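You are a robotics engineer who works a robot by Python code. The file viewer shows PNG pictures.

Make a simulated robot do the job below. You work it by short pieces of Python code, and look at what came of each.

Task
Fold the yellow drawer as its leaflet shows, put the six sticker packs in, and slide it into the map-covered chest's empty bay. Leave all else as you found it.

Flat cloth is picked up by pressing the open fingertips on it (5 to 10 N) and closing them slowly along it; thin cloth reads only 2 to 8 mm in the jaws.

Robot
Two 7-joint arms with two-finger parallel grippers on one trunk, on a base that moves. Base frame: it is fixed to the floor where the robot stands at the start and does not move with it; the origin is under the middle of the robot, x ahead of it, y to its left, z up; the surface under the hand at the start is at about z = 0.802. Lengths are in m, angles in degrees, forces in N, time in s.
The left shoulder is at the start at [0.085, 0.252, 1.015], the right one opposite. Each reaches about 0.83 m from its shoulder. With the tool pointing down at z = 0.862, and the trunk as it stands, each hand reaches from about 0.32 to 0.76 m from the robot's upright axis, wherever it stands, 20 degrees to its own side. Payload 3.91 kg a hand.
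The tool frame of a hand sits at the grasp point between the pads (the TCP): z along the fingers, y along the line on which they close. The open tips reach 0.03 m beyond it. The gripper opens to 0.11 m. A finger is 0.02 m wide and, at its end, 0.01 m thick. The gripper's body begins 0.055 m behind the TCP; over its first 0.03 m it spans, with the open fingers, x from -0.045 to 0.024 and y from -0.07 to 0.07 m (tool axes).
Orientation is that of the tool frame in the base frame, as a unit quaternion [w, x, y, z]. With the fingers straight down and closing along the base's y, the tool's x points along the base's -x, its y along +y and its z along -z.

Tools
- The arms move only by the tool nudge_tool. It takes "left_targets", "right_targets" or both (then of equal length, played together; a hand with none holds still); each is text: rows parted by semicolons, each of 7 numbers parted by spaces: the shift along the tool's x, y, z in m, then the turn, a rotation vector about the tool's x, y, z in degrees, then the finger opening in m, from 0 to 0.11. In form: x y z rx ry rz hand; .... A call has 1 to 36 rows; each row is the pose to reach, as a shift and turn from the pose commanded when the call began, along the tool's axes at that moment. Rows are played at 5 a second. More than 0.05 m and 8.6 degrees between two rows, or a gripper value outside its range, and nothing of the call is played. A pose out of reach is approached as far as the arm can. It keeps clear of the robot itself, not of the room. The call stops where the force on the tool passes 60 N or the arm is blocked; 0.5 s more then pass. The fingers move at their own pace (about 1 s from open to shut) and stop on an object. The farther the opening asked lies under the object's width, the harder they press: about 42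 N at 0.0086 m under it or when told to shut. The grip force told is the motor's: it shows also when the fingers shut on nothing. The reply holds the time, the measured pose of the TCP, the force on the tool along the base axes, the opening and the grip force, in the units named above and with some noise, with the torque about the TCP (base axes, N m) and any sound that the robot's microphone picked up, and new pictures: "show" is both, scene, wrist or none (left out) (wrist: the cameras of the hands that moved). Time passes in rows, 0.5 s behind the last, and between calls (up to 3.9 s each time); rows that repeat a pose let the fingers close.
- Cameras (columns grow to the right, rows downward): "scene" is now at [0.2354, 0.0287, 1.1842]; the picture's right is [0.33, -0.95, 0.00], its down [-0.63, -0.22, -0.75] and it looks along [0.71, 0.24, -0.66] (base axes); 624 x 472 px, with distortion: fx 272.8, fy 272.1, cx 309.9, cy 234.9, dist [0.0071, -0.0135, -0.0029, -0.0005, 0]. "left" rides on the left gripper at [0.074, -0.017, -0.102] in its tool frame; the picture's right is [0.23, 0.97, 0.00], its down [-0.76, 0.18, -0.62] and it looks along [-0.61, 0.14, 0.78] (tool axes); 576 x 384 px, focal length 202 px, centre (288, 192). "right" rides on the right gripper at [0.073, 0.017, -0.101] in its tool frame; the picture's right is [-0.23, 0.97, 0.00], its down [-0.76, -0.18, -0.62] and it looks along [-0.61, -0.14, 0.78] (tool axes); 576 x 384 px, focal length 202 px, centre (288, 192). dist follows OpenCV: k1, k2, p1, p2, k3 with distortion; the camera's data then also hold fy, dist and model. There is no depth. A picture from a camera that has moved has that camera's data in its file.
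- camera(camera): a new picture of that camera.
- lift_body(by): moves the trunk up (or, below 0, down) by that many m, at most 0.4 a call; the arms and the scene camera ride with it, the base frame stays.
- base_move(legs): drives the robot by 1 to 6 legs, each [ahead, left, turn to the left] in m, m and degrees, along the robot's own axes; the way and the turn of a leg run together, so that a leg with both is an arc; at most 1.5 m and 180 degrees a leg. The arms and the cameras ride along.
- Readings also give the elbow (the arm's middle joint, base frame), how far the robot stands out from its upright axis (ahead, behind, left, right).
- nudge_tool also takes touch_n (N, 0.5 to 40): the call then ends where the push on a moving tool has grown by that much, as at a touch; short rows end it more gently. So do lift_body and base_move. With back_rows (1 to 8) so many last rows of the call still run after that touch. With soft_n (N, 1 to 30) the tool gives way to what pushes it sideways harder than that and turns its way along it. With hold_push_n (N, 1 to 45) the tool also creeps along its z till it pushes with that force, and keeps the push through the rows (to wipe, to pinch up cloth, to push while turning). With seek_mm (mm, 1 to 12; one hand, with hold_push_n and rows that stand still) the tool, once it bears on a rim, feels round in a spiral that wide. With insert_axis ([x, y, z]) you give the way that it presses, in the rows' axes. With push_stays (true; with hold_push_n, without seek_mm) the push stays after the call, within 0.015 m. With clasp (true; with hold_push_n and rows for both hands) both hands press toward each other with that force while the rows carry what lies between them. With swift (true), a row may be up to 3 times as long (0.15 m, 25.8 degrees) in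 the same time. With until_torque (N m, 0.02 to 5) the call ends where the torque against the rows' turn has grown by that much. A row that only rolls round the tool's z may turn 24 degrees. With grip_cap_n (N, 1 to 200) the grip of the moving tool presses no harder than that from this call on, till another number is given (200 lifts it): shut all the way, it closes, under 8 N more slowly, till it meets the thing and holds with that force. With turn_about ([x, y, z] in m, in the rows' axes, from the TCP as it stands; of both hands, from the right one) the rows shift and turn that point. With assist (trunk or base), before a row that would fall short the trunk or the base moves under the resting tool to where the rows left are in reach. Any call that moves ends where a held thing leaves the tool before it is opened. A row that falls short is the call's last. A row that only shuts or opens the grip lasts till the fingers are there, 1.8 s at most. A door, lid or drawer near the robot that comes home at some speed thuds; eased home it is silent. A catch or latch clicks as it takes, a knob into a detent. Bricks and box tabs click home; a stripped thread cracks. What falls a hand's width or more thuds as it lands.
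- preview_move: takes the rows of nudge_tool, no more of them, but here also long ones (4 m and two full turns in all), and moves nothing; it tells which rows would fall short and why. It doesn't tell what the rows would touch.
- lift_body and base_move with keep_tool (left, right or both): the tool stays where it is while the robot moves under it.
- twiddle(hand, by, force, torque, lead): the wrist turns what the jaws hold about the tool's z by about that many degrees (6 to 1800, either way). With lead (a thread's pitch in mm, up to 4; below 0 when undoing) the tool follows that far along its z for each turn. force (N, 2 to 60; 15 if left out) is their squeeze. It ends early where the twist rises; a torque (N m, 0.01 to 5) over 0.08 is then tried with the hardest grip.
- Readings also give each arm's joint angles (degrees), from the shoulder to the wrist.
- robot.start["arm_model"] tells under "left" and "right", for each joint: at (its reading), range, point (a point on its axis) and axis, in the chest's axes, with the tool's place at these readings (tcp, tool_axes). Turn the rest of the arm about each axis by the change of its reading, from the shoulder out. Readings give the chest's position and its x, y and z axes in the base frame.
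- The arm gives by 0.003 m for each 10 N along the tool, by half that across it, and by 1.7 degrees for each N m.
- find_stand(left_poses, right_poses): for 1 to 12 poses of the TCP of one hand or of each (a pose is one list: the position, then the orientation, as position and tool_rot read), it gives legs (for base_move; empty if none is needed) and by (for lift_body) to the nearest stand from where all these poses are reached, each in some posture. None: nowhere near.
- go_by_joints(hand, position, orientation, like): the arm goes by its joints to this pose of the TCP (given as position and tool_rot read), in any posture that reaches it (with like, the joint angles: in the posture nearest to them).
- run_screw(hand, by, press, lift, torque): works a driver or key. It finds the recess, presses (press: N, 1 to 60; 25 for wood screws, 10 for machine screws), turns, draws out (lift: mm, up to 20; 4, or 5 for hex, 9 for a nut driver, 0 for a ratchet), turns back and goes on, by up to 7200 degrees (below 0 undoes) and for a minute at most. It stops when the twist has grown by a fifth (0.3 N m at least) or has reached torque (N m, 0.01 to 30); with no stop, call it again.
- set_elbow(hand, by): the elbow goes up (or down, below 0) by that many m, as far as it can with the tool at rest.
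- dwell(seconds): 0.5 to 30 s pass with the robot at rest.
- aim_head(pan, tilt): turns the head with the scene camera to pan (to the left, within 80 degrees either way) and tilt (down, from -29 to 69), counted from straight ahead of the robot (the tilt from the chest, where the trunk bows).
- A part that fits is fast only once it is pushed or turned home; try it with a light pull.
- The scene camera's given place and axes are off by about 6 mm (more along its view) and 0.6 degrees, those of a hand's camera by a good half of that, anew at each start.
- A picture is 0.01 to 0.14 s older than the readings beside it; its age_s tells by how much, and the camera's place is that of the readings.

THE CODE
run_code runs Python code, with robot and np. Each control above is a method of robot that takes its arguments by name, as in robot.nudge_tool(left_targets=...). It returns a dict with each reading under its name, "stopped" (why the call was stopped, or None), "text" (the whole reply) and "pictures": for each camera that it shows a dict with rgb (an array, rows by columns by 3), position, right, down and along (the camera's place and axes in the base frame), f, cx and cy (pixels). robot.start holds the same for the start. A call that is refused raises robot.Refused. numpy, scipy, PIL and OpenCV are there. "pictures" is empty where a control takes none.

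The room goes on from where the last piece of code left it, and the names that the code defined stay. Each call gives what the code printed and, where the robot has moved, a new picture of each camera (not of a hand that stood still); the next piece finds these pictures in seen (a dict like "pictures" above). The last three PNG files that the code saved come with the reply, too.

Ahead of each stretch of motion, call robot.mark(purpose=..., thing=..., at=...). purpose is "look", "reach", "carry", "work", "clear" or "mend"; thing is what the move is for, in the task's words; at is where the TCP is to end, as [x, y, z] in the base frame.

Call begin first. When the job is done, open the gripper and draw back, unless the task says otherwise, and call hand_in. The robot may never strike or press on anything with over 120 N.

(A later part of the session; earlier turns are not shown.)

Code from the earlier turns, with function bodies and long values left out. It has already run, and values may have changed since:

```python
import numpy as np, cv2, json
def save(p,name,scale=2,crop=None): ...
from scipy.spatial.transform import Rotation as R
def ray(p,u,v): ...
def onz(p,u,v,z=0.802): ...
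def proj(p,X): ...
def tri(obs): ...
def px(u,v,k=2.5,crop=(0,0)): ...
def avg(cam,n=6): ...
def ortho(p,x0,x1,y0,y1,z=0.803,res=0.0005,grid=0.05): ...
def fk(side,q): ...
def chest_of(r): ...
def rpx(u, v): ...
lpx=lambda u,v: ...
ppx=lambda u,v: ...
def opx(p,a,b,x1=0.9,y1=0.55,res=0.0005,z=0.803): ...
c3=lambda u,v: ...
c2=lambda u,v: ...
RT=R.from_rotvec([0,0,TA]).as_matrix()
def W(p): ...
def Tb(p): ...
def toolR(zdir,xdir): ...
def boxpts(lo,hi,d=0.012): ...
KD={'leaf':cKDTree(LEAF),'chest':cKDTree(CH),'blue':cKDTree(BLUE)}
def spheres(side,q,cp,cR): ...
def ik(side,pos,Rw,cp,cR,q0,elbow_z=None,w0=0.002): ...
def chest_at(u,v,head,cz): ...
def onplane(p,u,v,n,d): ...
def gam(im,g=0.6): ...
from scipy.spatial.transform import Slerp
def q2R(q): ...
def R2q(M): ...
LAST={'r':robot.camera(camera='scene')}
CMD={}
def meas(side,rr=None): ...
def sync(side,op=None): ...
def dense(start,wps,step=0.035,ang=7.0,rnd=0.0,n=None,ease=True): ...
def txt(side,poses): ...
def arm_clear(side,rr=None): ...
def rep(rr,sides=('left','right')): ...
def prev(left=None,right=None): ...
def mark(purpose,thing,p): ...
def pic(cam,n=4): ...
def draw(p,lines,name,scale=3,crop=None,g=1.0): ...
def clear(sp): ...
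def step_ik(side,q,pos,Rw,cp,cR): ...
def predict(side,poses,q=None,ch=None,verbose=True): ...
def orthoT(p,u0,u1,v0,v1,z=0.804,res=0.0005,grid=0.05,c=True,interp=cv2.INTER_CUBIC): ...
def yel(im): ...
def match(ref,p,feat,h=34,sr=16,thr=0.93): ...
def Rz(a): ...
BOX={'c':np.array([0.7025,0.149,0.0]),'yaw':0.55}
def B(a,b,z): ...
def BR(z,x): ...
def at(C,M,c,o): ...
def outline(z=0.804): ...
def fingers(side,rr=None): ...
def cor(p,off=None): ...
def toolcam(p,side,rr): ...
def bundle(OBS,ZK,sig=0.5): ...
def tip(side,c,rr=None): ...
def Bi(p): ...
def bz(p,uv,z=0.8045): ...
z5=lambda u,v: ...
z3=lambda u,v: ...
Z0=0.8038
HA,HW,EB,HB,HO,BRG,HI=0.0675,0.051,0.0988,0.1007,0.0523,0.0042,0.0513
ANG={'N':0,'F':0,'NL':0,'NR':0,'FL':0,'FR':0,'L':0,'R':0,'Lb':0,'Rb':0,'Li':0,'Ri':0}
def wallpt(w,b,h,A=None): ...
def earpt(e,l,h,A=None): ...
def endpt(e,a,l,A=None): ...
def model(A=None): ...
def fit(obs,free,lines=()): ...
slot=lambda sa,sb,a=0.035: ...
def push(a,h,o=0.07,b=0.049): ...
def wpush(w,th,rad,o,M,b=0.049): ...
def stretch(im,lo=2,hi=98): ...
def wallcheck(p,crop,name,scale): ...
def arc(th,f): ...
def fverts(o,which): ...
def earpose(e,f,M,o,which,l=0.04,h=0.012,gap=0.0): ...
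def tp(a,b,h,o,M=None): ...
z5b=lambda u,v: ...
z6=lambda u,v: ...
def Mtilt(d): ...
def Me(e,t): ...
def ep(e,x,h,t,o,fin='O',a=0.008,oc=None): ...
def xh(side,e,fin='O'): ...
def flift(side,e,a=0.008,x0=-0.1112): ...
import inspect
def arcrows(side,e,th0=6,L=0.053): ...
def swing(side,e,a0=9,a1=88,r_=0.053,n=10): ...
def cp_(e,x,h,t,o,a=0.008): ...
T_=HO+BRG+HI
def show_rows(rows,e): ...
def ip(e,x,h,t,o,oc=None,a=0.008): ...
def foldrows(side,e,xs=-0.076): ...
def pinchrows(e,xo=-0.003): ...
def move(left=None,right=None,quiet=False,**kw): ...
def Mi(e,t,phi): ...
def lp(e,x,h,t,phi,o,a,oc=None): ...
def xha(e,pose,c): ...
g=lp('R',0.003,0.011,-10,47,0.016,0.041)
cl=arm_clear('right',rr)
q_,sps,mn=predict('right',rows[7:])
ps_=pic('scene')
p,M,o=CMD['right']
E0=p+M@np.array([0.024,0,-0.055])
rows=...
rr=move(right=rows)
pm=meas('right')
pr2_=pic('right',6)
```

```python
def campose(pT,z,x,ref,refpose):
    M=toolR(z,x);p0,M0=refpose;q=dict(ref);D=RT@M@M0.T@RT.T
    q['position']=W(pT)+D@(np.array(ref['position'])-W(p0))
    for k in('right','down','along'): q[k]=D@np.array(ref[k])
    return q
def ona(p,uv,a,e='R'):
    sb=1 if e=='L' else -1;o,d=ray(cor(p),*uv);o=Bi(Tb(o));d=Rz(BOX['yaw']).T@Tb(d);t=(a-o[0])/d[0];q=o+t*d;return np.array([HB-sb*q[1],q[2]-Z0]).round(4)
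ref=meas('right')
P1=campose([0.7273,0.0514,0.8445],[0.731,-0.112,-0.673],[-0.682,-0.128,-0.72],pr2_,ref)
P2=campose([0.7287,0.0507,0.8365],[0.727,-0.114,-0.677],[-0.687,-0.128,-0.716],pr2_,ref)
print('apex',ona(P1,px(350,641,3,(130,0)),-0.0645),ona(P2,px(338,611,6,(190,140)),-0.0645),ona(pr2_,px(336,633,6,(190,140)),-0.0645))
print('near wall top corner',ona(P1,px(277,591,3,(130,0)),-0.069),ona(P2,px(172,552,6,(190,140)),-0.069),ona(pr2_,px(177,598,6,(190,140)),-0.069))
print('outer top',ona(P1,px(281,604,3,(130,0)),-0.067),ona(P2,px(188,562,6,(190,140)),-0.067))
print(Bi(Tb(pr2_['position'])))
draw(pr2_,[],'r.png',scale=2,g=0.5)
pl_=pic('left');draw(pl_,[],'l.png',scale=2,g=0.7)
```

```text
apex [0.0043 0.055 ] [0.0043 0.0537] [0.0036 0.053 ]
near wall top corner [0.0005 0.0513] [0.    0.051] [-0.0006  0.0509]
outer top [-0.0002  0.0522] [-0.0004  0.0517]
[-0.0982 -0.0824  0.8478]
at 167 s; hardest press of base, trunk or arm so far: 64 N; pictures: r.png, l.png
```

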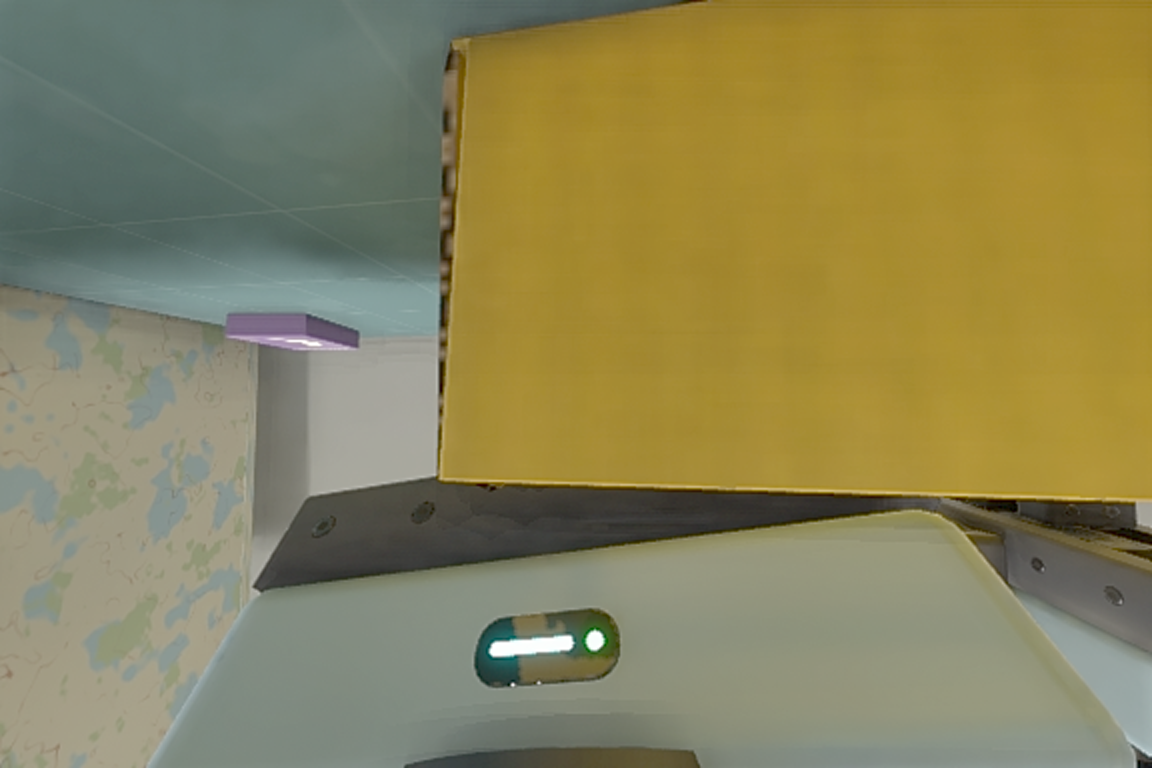

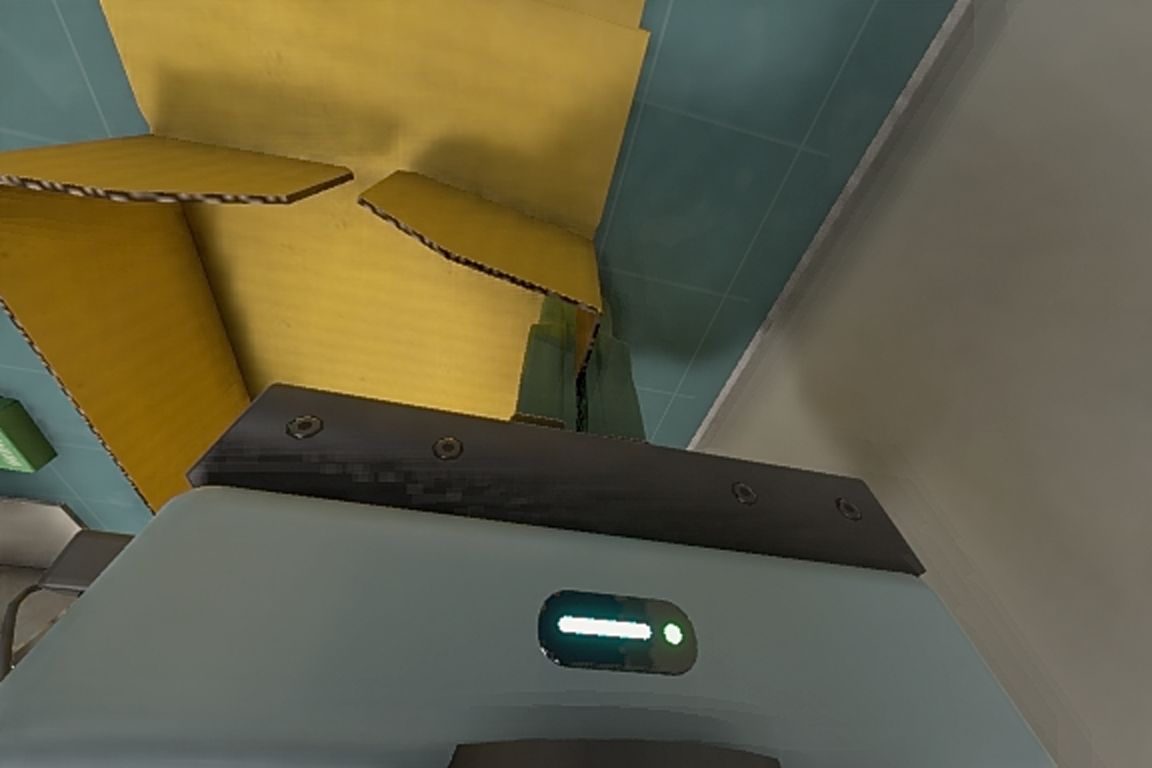

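```python
p,M,o=CMD['right'];E0=p+M@np.array([0.024,0,-0.055])
rows=[at(E0+[0,dy,-dz],Mi('R',-10,ph),(0.024,0,-0.055),o) for dy,dz,ph in[(.0003,.001,48.7),(.0006,.002,48.9),(.0009,.003,49.1),(.0012,.004,49.3),(.0015,.005,49.5),(.0015,.006,49.5)]]
rr=move(right=rows)
pm=meas('right');print('edge',xha('R',pm,(0.024,0,-0.055)),'tip',xha('R',pm,(0.01,0.008,0.03)))
pr2_=pic('right',6);draw(pr2_,[],'r.png',scale=6,crop=(190,170,370,290),g=0.5)
```

```text
t 167.9 stopped: None
  right p [0.7304 0.0512 0.8354] z [ 0.745 -0.113 -0.657] x [-0.667 -0.135 -0.733] F [ 0.4  1.7 18.3] T [-0.03  0.99 -0.22] open 0.016 g 1.2
     q [98.8, 22.6, -128.2, 98.9, -161.1, 67.6, -70.7] elbow [ 0.54  -0.162  1.16 ] {'leaf': 0.026, 'chest': 0.11, 'blue': 0.26, 'other': 0.413, 'wall': 0.127, 'side': 0.241, 'table': 0.018}
  >> left_still pressing with: 20
  >> right joints allow a turn about the tool's z of: [240.0, -120.0]
  >> heard: click, click
  >> hardest press of base, trunk or arm so far: 64 N
  >> stops so far: 2
edge [ 0.0035  0.0502 -0.029 ] tip [0.0037 0.0031 0.0436]
at 168 s; hardest press of base, trunk or arm so far: 64 N; pictures: scene, r.png
```

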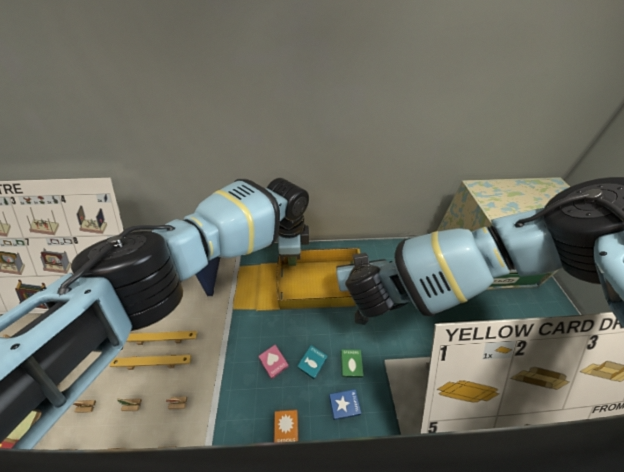

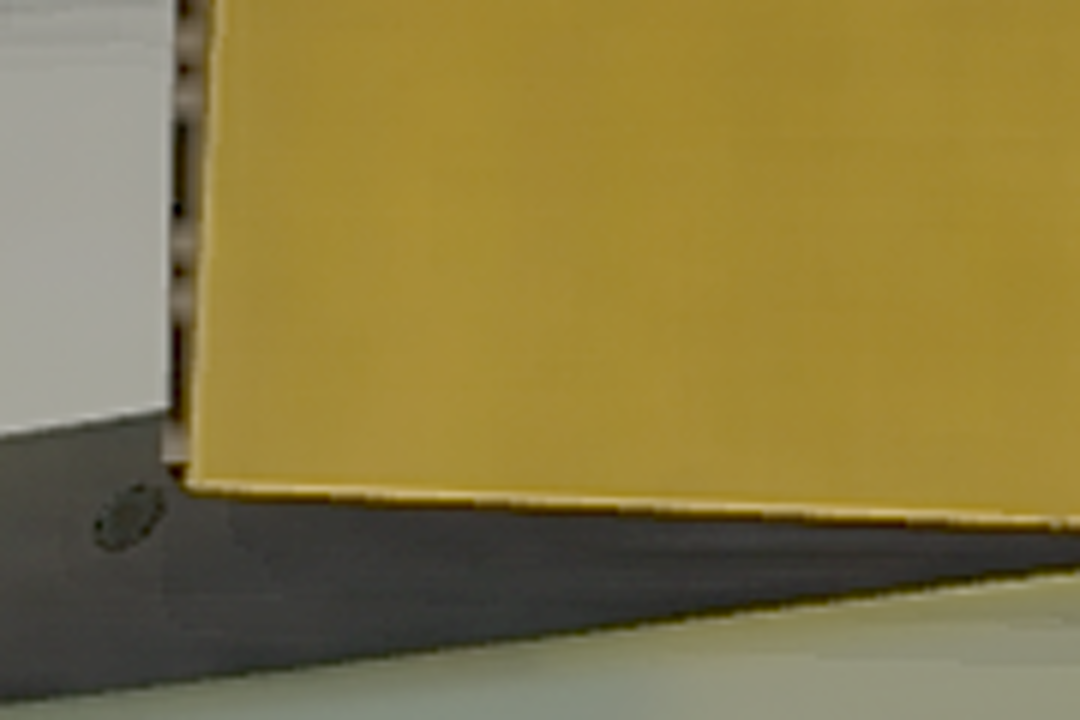

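```python
ANG.update(R=90,Rb=90,Ri=90,N=89)
bl_=KD['blue'].data;print(bl_.min(0),bl_.max(0));
blT=bl_@RT;print(blT.min(0),blT.max(0))
ps_=pic('scene',6);draw(ps_,model(),'s.png',scale=5,crop=(130,190,350,350),g=0.7)
s=CMD['left'];up_=lambda P,d,o:(P[0]+[0,0,d],P[1],o)
hov=ep('L',-0.1112,0.022,2.6,0.08)
Mmid=Slerp([0,1],R.from_matrix([s[1],hov[1]]))
r1=[up_(s,0.004,0.008),up_(s,0.009,0.012)]
wps=[up_(s,0.068,0.012),(np.array([0.745,0.245,0.915]),Mmid(0.2).as_matrix(),0.025),(np.array([0.715,0.30,0.912]),Mmid(0.8).as_matrix(),0.06),(hov[0]+[0,-0.002,0.03],hov[1],0.08),hov]
rows=r1+dense(r1[-1],wps,step=0.025,ang=7.5,rnd=0.008)
print(len(rows));q_,sps,mn=predict('left',rows)
for i in range(0,len(rows),2): print(i,rows[i][0].round(3),clear(sps[i]))
prev(left=rows)
```

```text
[0.6385 0.4552 0.802 ] [0.7951 0.555  0.92  ]
[0.68  0.402 0.802] [0.83 0.49 0.92]
20
pred left [ 79.  25. -78.  80.  68. -84.  54.] elbow [0.51  0.565 1.082] err 0.0001 {'leaf': 0.265, 'chest': 0.336, 'blue': -0.0, 'other': 0.124, 'wall': -0.008, 'side': 0.627, 'table': 0.08}
0 [0.767 0.219 0.837] {'leaf': 0.265, 'chest': 0.336, 'blue': 0.08, 'other': 0.212, 'wall': -0.008, 'side': 0.627, 'table': 0.08}
2 [0.767 0.219 0.854] {'leaf': 0.267, 'chest': 0.336, 'blue': 0.086, 'other': 0.211, 'wall': -0.008, 'side': 0.627, 'table': 0.097}
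4 [0.766 0.221 0.899] {'leaf': 0.275, 'chest': 0.337, 'blue': 0.108, 'other': 0.211, 'wall': -0.006, 'side': 0.629, 'table': 0.142}
6 [0.75  0.24  0.912] {'leaf': 0.271, 'chest': 0.347, 'blue': 0.108, 'other': 0.193, 'wall': 0.008, 'side': 0.639, 'table': 0.155}
8 [0.739 0.255 0.914] {'leaf': 0.273, 'chest': 0.355, 'blue': 0.106, 'other': 0.18, 'wall': 0.02, 'side': 0.647, 'table': 0.157}
10 [0.731 0.27  0.914] {'leaf': 0.278, 'chest': 0.364, 'blue': 0.095, 'other': 0.17, 'wall': 0.031, 'side': 0.656, 'table': 0.156}
12 [0.724 0.284 0.913] {'leaf': 0.286, 'chest': 0.374, 'blue': 0.076, 'other': 0.161, 'wall': 0.045, 'side': 0.666, 'table': 0.155}
14 [0.716 0.299 0.911] {'leaf': 0.296, 'chest': 0.387, 'blue': 0.06, 'other': 0.153, 'wall': 0.061, 'side': 0.679, 'table': 0.153}
16 [0.712 0.316 0.895] {'leaf': 0.3, 'chest': 0.405, 'blue': 0.032, 'other': 0.136, 'wall': 0.075, 'side': 0.697, 'table': 0.136}
18 [0.71  0.324 0.865] {'leaf': 0.308, 'chest': 0.414, 'blue': 0.004, 'other': 0.125, 'wall': 0.08, 'side': 0.706, 'table': 0.106}
every row is in reach
at 168 s; hardest press of base, trunk or arm so far: 64 N; pictures: scene, s.png
```

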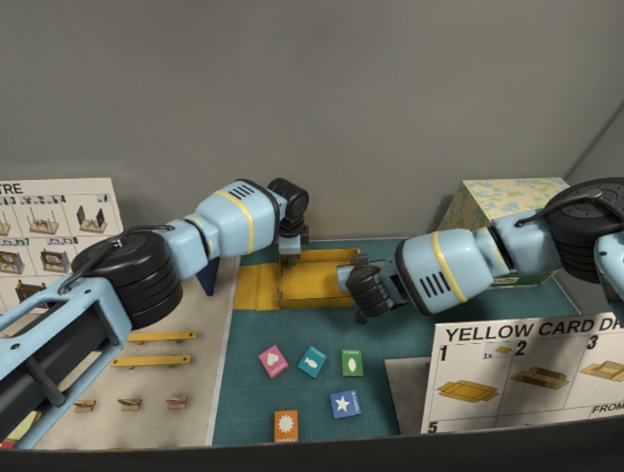

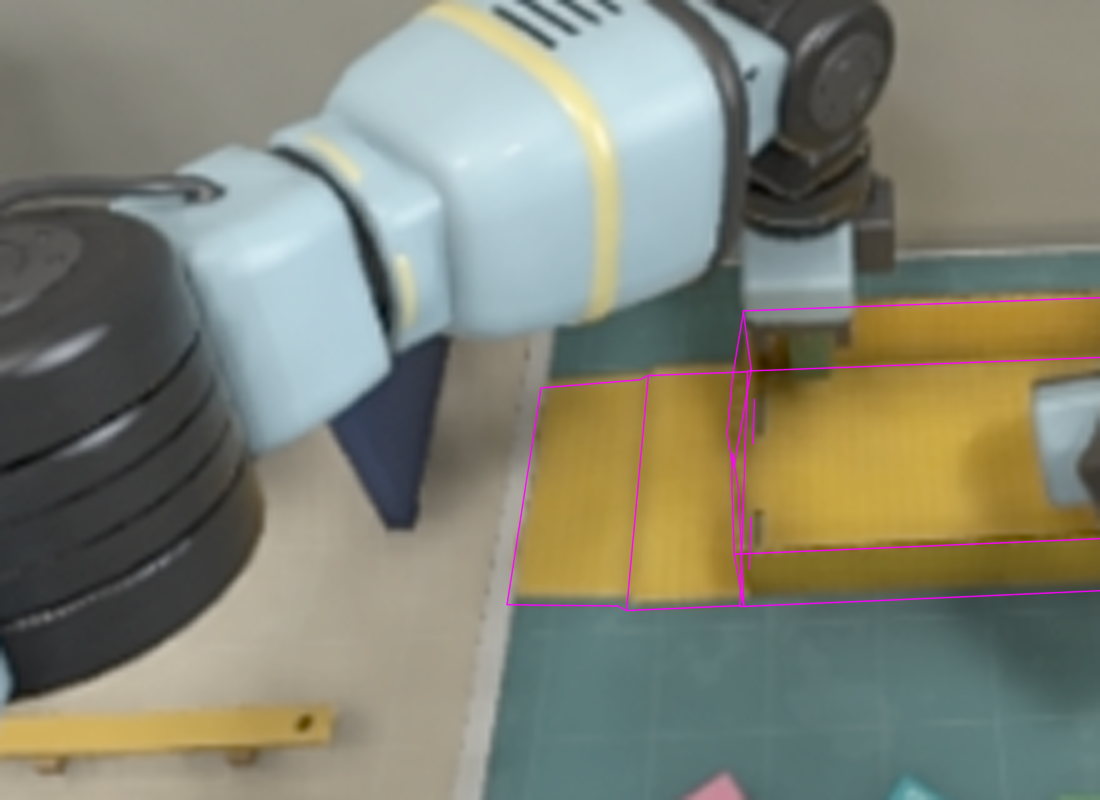

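```python
hov=ep('L',-0.108,0.046,2.6,0.08)
wps=[up_(s,0.068,0.012),(np.array([0.745,0.245,0.913]),Mmid(0.2).as_matrix(),0.025),(np.array([0.715,0.30,0.905]),Mmid(0.8).as_matrix(),0.06),hov]
rows=r1+dense(r1[-1],wps,step=0.025,ang=7.5,rnd=0.008)
mark('reach','yellow drawer: left end flap',hov[0])
rr=move(left=rows);rep(rr,['right'])
sync('left',0.08)
pl_=pic('left');draw(pl_,model()+fingers('left'),'l.png',scale=2,g=0.8)
ps_=pic('scene',6);draw(ps_,model(),'s.png',scale=4,crop=(130,170,420,350),g=0.7)
```

```text
t 172.7 stopped: None
  left p [0.7113 0.3205 0.8718] z [ 0.002 -0.044 -0.999] x [-1.     0.    -0.002] F [-0.4  0.5 -0.4] T [ 0.    0.01 -0.01] open 0.0803 g 0.0
     q [80.9, 24.8, -78.0, 82.0, 68.3, -85.3, 55.3] elbow [0.512 0.565 1.093] {'leaf': 0.302, 'chest': 0.41, 'blue': 0.013, 'other': 0.128, 'wall': 0.08, 'side': 0.702, 'table': 0.114}
  >> left joints allow a turn about the tool's z of: [230.0, -160.0]
  >> hardest press of base, trunk or arm so far: 64 N
  >> stops so far: 2
t 172.7 stopped: None
  right p [0.7296 0.0504 0.8359] z [ 0.742 -0.107 -0.661] x [-0.67  -0.138 -0.73 ] F [-1.3  1.1 17.5] T [-0.04  1.   -0.12] open 0.0159 g 0.1
     q [99.0, 22.9, -128.2, 99.3, -160.9, 67.5, -70.9] elbow [ 0.54  -0.158  1.158] {'leaf': 0.025, 'chest': 0.108, 'blue': 0.262, 'other': 0.416, 'wall': 0.128, 'side': 0.238, 'table': 0.018}
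  >> left joints allow a turn about the tool's z of: [230.0, -160.0]
  >> hardest press of base, trunk or arm so far: 64 N
  >> stops so far: 2
at 173 s; hardest press of base, trunk or arm so far: 64 N; pictures: scene, left, l.png, s.png
```

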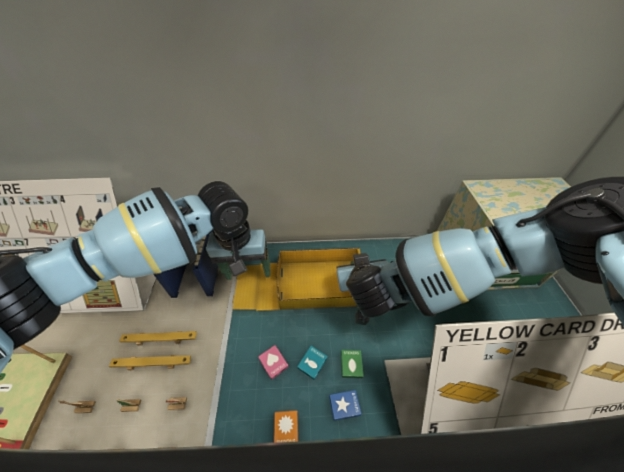

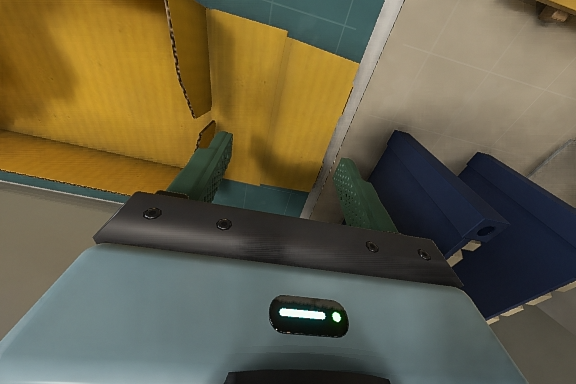

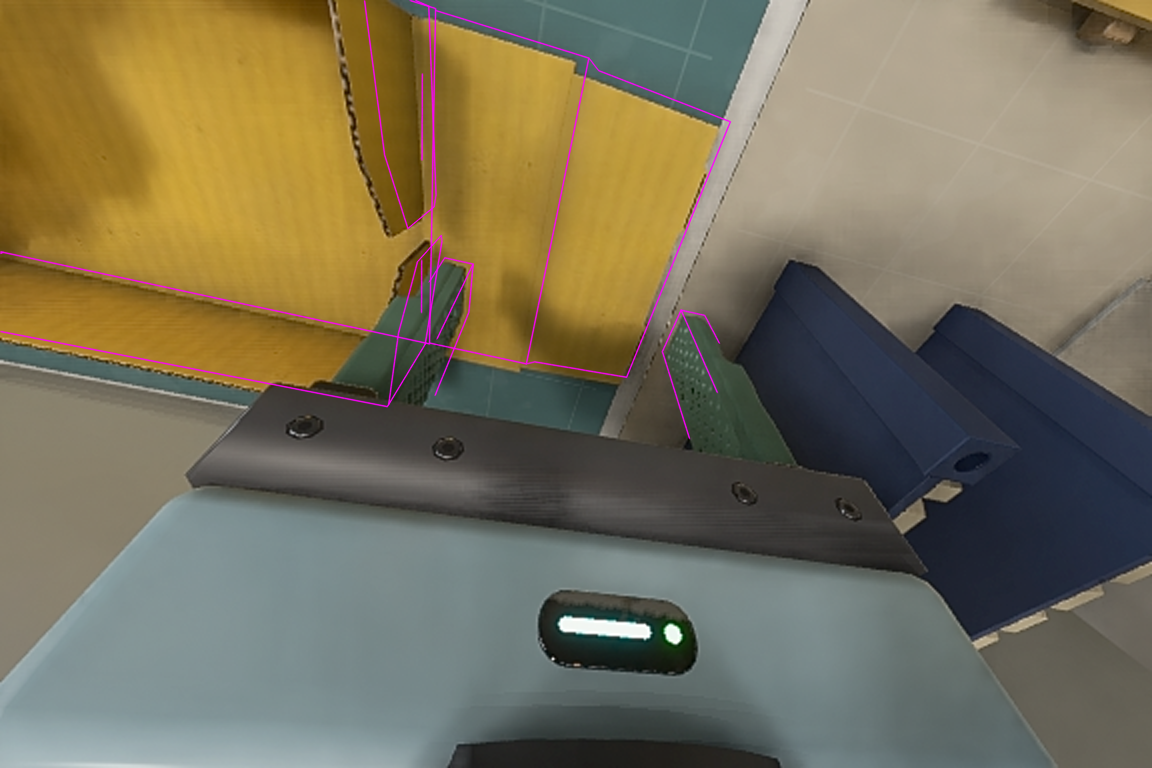

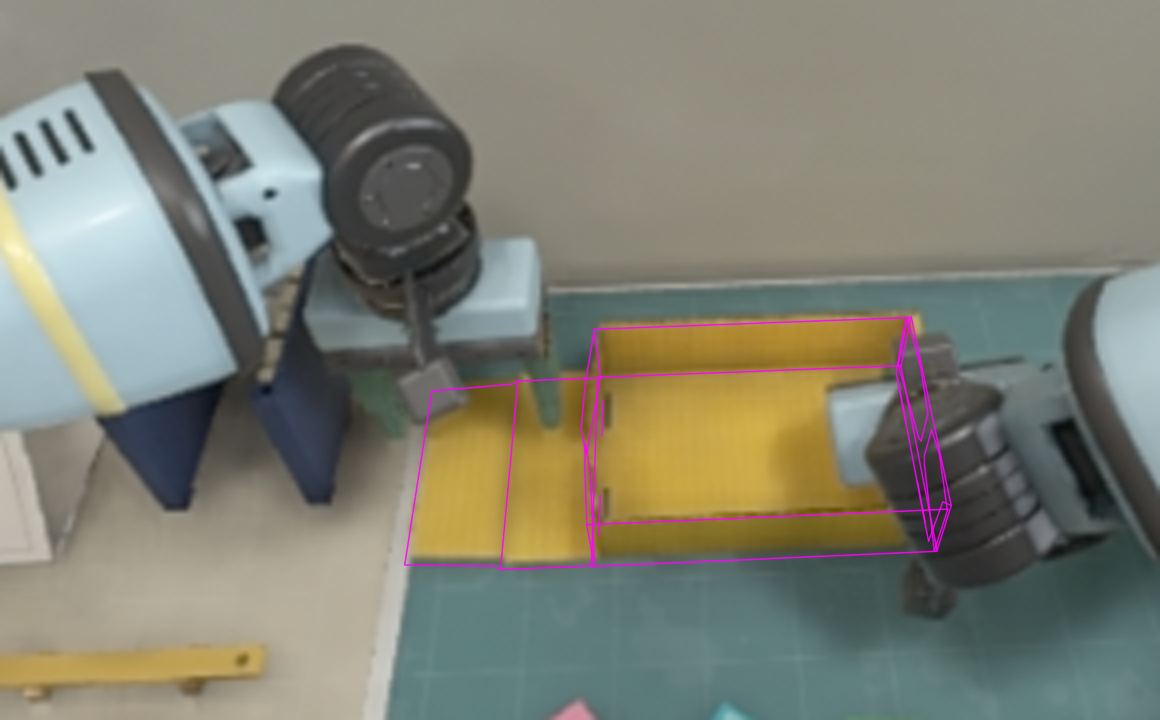

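```python
draw(pl_,[],'l.png',scale=4,crop=(150,0,400,210),g=0.8)
draw(pl_,[],'l2.png',scale=5,crop=(350,110,560,300),g=0.5)
ANG.update(L=0,Lb=0,Li=0)
old=(BOX['c'].copy(),BOX['yaw'])
obs=[(pl_,px(719,128,2),lambda:endpt('L',-.0615,T_)),(pl_,px(575,62,2),lambda:endpt('L',-.067,HO)),(pl_,px(620,382,2),lambda:endpt('L',.0615,T_)),(pl_,px(520,372,2),lambda:endpt('L',.067,HO)),(pl_,px(414,15,2),lambda:endpt('L',-.067,0))]
fit(obs,['u','v','yaw']);print(BOX,old)
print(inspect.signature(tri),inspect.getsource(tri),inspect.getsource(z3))
```

```text
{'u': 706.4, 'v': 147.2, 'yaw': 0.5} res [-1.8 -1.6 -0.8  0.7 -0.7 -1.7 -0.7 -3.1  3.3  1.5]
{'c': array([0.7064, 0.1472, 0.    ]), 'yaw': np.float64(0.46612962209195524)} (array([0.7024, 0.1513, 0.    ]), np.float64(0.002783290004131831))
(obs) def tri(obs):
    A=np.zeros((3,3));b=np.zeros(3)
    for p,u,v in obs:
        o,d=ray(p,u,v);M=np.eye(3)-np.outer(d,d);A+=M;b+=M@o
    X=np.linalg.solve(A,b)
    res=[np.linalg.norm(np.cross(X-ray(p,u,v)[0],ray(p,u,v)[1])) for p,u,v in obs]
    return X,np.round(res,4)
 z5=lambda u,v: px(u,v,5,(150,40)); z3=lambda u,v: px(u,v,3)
at 173 s; hardest press of base, trunk or arm so far: 64 N; pictures: l.png, l2.png
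```

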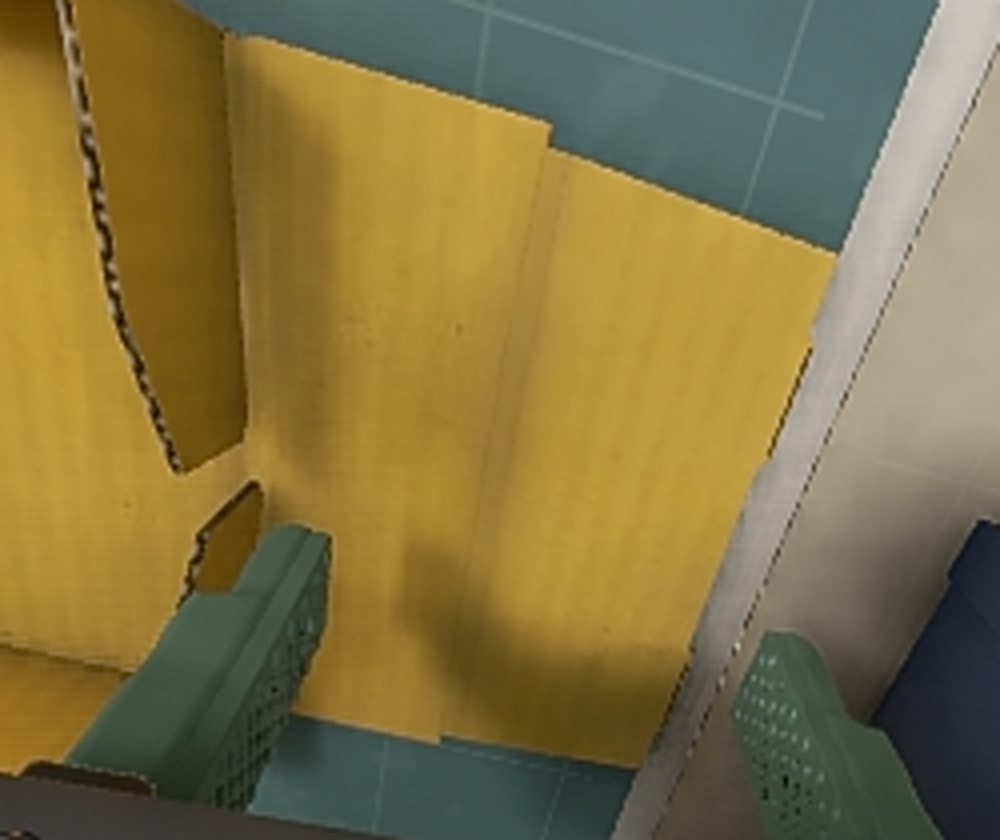

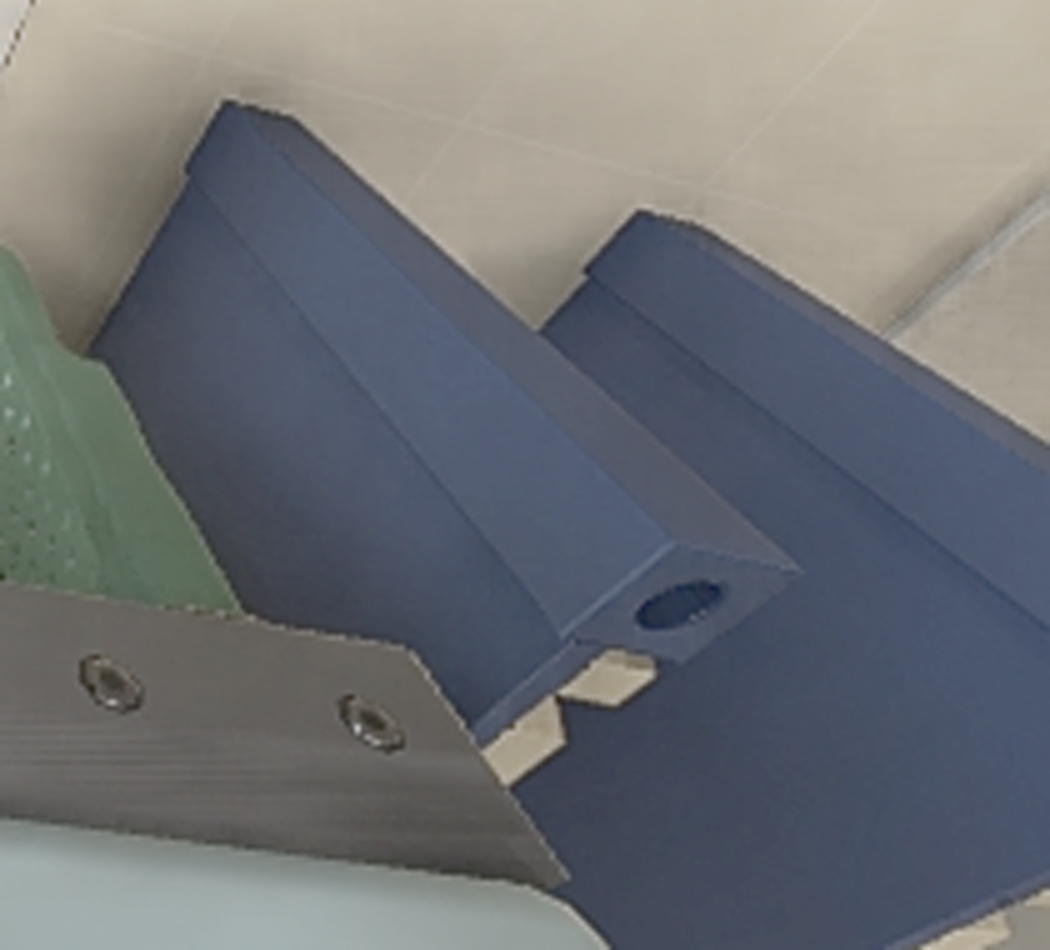

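```python
pc=cor(pl_);cb=(350,110);cf=(150,0)
def oT(pc,uv,z): return Tb(onz(pc,*uv,z))
for uv in[(225,100),(295,118),(187,168),(90,350)]: print('blue foot',oT(pc,px(*uv,5,cb),0.802))
for z in(0.90,0.91,0.92): print(z,oT(pc,px(675,542,5,cb),z),oT(pc,px(563,637,5,cb),z),oT(pc,px(475,722,5,cb),z))
for nm,uv in[('tip near',(838,255)),('tip',(812,335)),('tip',(757,470)),('tip',(693,640)),('tip far',(640,766)),('outer n',(551,123)),('outer f',(440,743)),('root',(228,32)),('bridge',(566,180))]:
    q=oT(pc,px(*uv,4,cf),0.8045);print(nm,q,Bi(q).round(4))
```

```text
blue foot [0.6828 0.4107 0.802 ]
blue foot [0.6827 0.4246 0.802 ]
blue foot [0.6963 0.4111 0.802 ]
blue foot [0.739  0.4133 0.802 ]
0.9 [0.6907 0.4293 0.9   ] [0.7076 0.4298 0.9   ] [0.7251 0.4318 0.9   ]
0.91 [0.6843 0.4145 0.91  ] [0.6991 0.4149 0.91  ] [0.7145 0.4166 0.91  ]
0.92 [0.6778 0.3996 0.92  ] [0.6906 0.4    0.92  ] [0.7038 0.4015 0.92  ]
tip near [0.6436 0.3565 0.8045] [-0.0611  0.2098  0.8045]
tip [0.657  0.3576 0.8045] [-0.0476  0.2108  0.8045]
tip [0.684  0.3573 0.8045] [-0.0206  0.2103  0.8045]
tip [0.7269 0.3582 0.8045] [0.0222 0.2108 0.8045]
tip far [0.7684 0.3575 0.8045] [0.0637 0.2098 0.8045]
outer n [0.6374 0.3002 0.8045] [-0.0677  0.1535  0.8045]
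outer f [0.7751 0.3019 0.8045] [0.07   0.1541 0.8045]
root [0.6385 0.2453 0.8045] [-0.0671  0.0987  0.8045]
bridge [0.6446 0.3047 0.8045] [-0.0605  0.158   0.8045]
at 173 s; hardest press of base, trunk or arm so far: 64 N; pictures: none, as the robot has not moved
```

```python
def flift(side,e,a=0.008,x0=-0.1112,o=0.066):
    sb=1 if e=='L' else -1;inw=Rz(BOX['yaw'])@np.array([0,-sb,0])
    ps=[ep(e,x0,h,2.6,o,a=a) for h in(0.004,0.001,-0.001,-0.002,-0.003,-0.004,-0.005,-0.006)]
    rr=move(**{side:ps},touch_n=4,quiet=True);print('touch',rr['stopped'],xh(side,e),xh(side,e,'I'))
    if not rr['stopped'] or xh(side,e)[1]>0.0003: return False
    p,M,o=CMD[side];g=(p+inw*0.001+[0,0,-0.0006],M,0.0)
    mark('work','yellow drawer: left end wall',p+inw*0.026+[0,0,0.037])
    rr=move(**{side:[g,g]},grip_cap_n=5.5,quiet=True);F=Tb(rr[side+'_contact_force']);print('edge',F,rr[side+'_opening'],rr[side+'_grasp_force'],xh(side,e),xh(side,e,'I'))
    if -F@inw<5: return False
    p,M,o=CMD[side]
    rr=move(**{side:[(p+inw*d+[0,0,dz],M,0.0) for d,dz in[(.0006,.0008),(.001,.0016),(.0013,.0025),(.0016,.0035),(.0019,.0045),(.0022,.0055)]]})
    print(xh(side,e));return -Tb(rr[side+'_contact_force'])@inw>4
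g=ep('L',-0.1128,0.007,2.6,0.07,a=0.003)
mark('reach','yellow drawer: left end flap',g[0]-[0,0,0.008])
rr=move(left=dense(CMD['left'],[g],step=0.012),quiet=True);print(xh('left','L'),Tb(rr['left_contact_force']))
ok=flift('left','L',a=0.003,x0=-0.1128,o=0.07);print(ok)
rep(LAST['r'],['right'])
pl_=pic('left',2);draw(pl_,model()+fingers('left'),'l.png',scale=3,crop=(100,0,450,260),g=0.8)
```

```text
[-0.1138  0.0076  0.0034] [-0.2589  0.5224 -0.3   ]
(synced left, off 0.0046, F 1.7)
touch stopped in row 7 (left hand): the force on the tool changed by as much as was asked; the commanded pose now lies on the row's line, as far along as the tool got [-0.1122 -0.0013  0.0037] [-0.0428  0.0016  0.004 ]
edge [-0.1066  2.4163  0.3   ] 0.0582 1.7 [-0.1073 -0.0016  0.0053] [-0.0491  0.0008  0.0054]
False
t 176.8 stopped: None
  right p [0.7294 0.0495 0.8358] z [ 0.742 -0.11  -0.661] x [-0.67  -0.137 -0.73 ] F [-1.2 -0.1  3.8] T [ 0.02  0.17 -0.04] open 0.0156 g 0.6
     q [99.2, 22.9, -128.2, 99.4, -160.6, 67.5, -71.1] elbow [ 0.539 -0.16   1.164] {'leaf': 0.027, 'chest': 0.107, 'blue': 0.262, 'other': 0.415, 'wall': 0.126, 'side': 0.238, 'table': 0.019}
  >> left joints allow a turn about the tool's z of: [230.0, -160.0]
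  >> hardest press of base, trunk or arm so far: 64 N
  >> stops so far: 2
at 177 s; hardest press of base, trunk or arm so far: 64 N; pictures: scene, left, l.png
```

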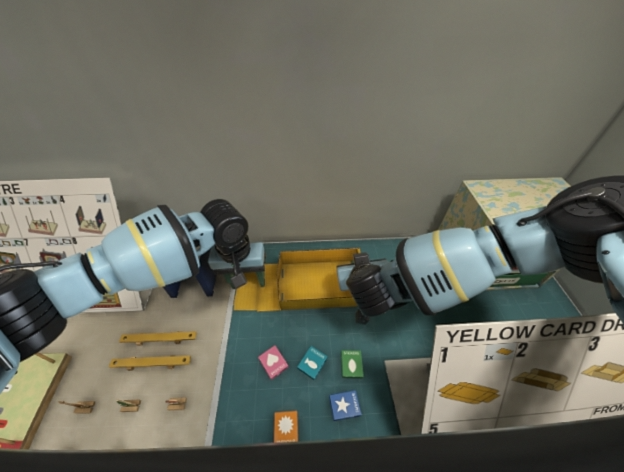

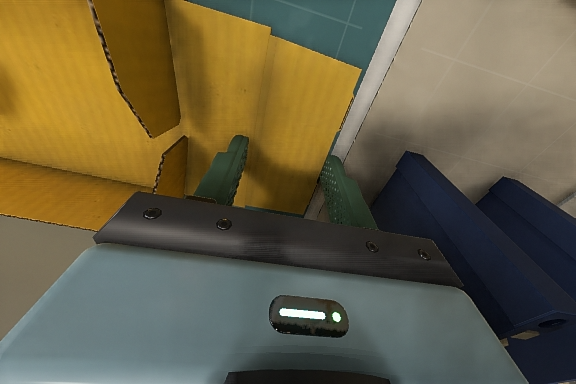

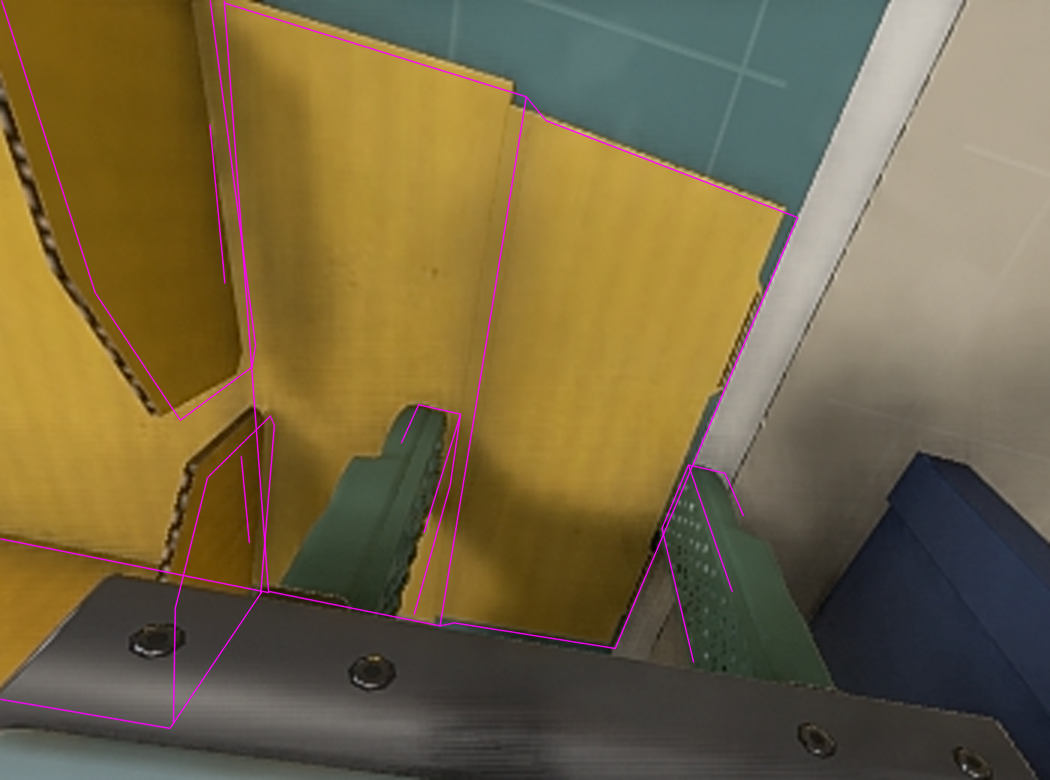

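```python
pl_=pic('left',3);draw(pl_,model()+fingers('left'),'l.png',scale=3,crop=(100,0,450,260),g=0.8)
pr_=pic('right',3);draw(pr_,[],'r.png',scale=2,g=0.6)
ps_=pic('scene',4);draw(ps_,model(),'s.png',scale=4,crop=(130,170,420,350),g=0.7)
```

```text
at 180 s; hardest press of base, trunk or arm so far: 64 N; pictures: l.png, r.png, s.png
```

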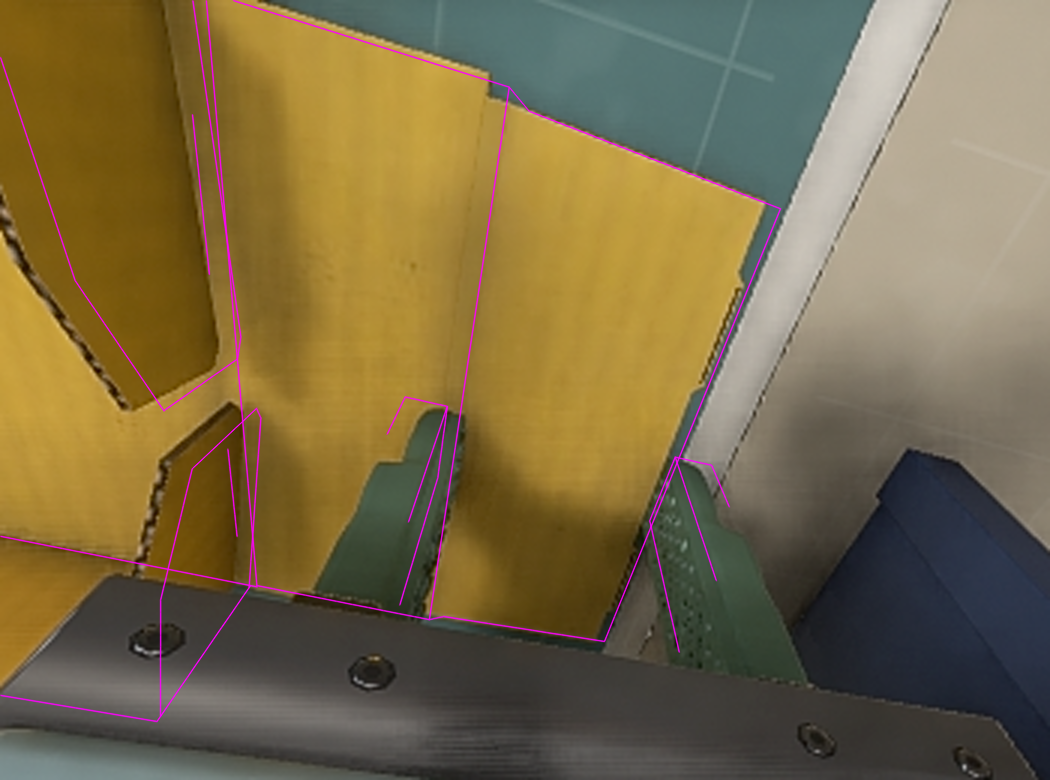

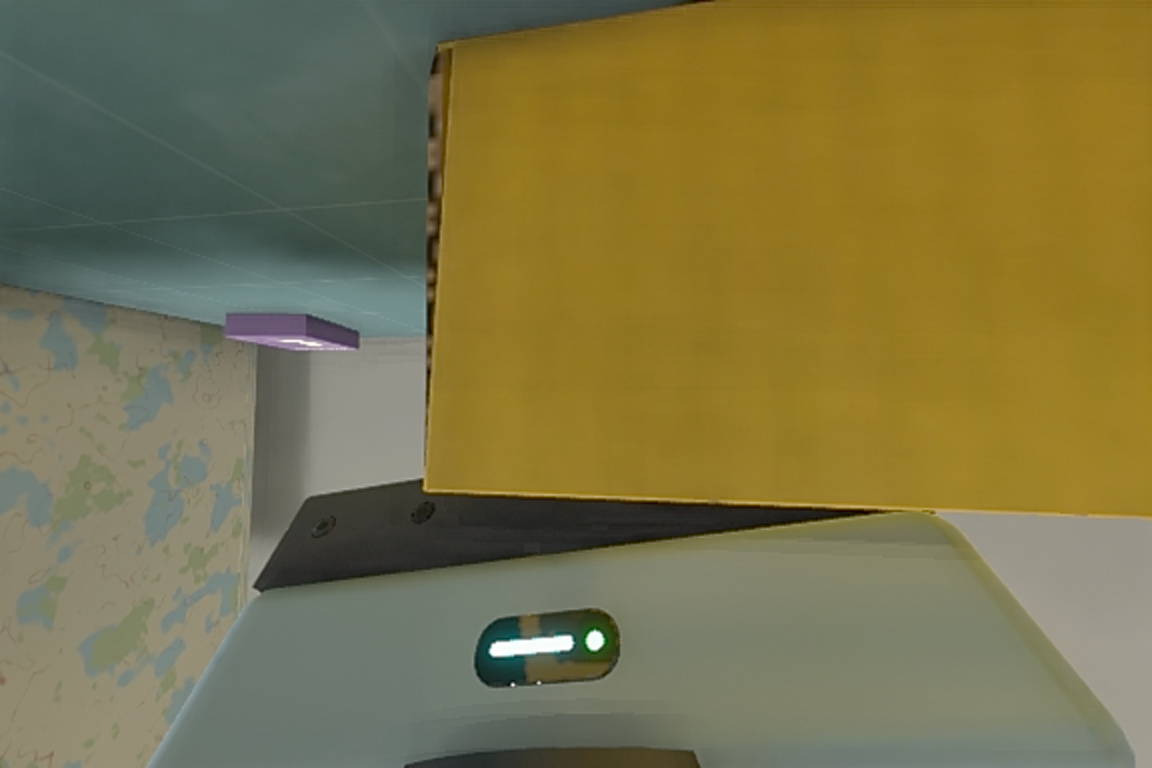

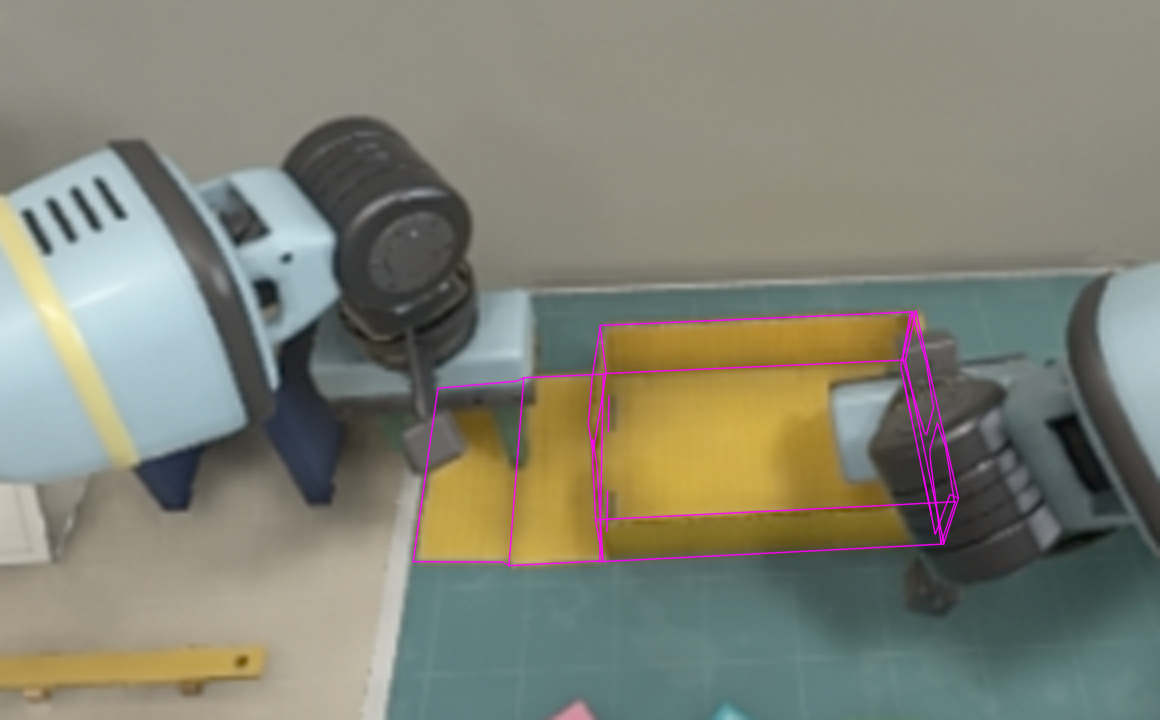

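```python
inw=Rz(BOX['yaw'])@np.array([0,-1,0]);p,M,o=CMD['left']
rr=move(left=[(p+inw*d+[0,0,dz],M,0.0) for d,dz in[(.0006,.0008),(.001,.0016),(.0013,.0025),(.0016,.0035),(.0019,.0045),(.0022,.0055)]])
print(xh('left','L'),xh('left','L','I'));rep(rr,['right'])
pl_=pic('left',2);draw(pl_,model()+fingers('left'),'l.png',scale=3,crop=(100,0,450,260),g=0.8)
```

```text
t 183.8 stopped: None
  left p [0.7096 0.3272 0.8384] z [-0.001 -0.03  -1.   ] x [-1.    -0.018  0.001] F [-0.3  8.8  0.2] T [ 0.28 -0.03 -0.01] open 0.0488 g 4.4
     q [77.8, 24.5, -78.7, 79.5, 65.6, -82.8, 54.7] elbow [0.507 0.565 1.073] {'leaf': 0.316, 'chest': 0.417, 'blue': -0.009, 'other': 0.118, 'wall': 0.08, 'side': 0.709, 'table': 0.08}
  >> left joints allow a turn about the tool's z of: [230.0, -160.0]
  >> hardest press of base, trunk or arm so far: 64 N
  >> stops so far: 2
[-0.1028  0.0039  0.0044] [-0.054   0.0053  0.0049]
t 183.8 stopped: None
  right p [0.7301 0.048  0.8354] z [ 0.741 -0.11  -0.663] x [-0.672 -0.137 -0.728] F [-0.5 -5.3  5.4] T [0.12 0.22 0.06] open 0.016 g 2.4
     q [99.3, 23.2, -128.3, 99.4, -160.7, 67.2, -71.1] elbow [ 0.539 -0.165  1.159] {'leaf': 0.027, 'chest': 0.106, 'blue': 0.264, 'other': 0.417, 'wall': 0.126, 'side': 0.237, 'table': 0.019}
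  >> left joints allow a turn about the tool's z of: [230.0, -160.0]
  >> hardest press of base, trunk or arm so far: 64 N
  >> stops so far: 2
at 184 s; hardest press of base, trunk or arm so far: 64 N; pictures: scene, left, l.png
```

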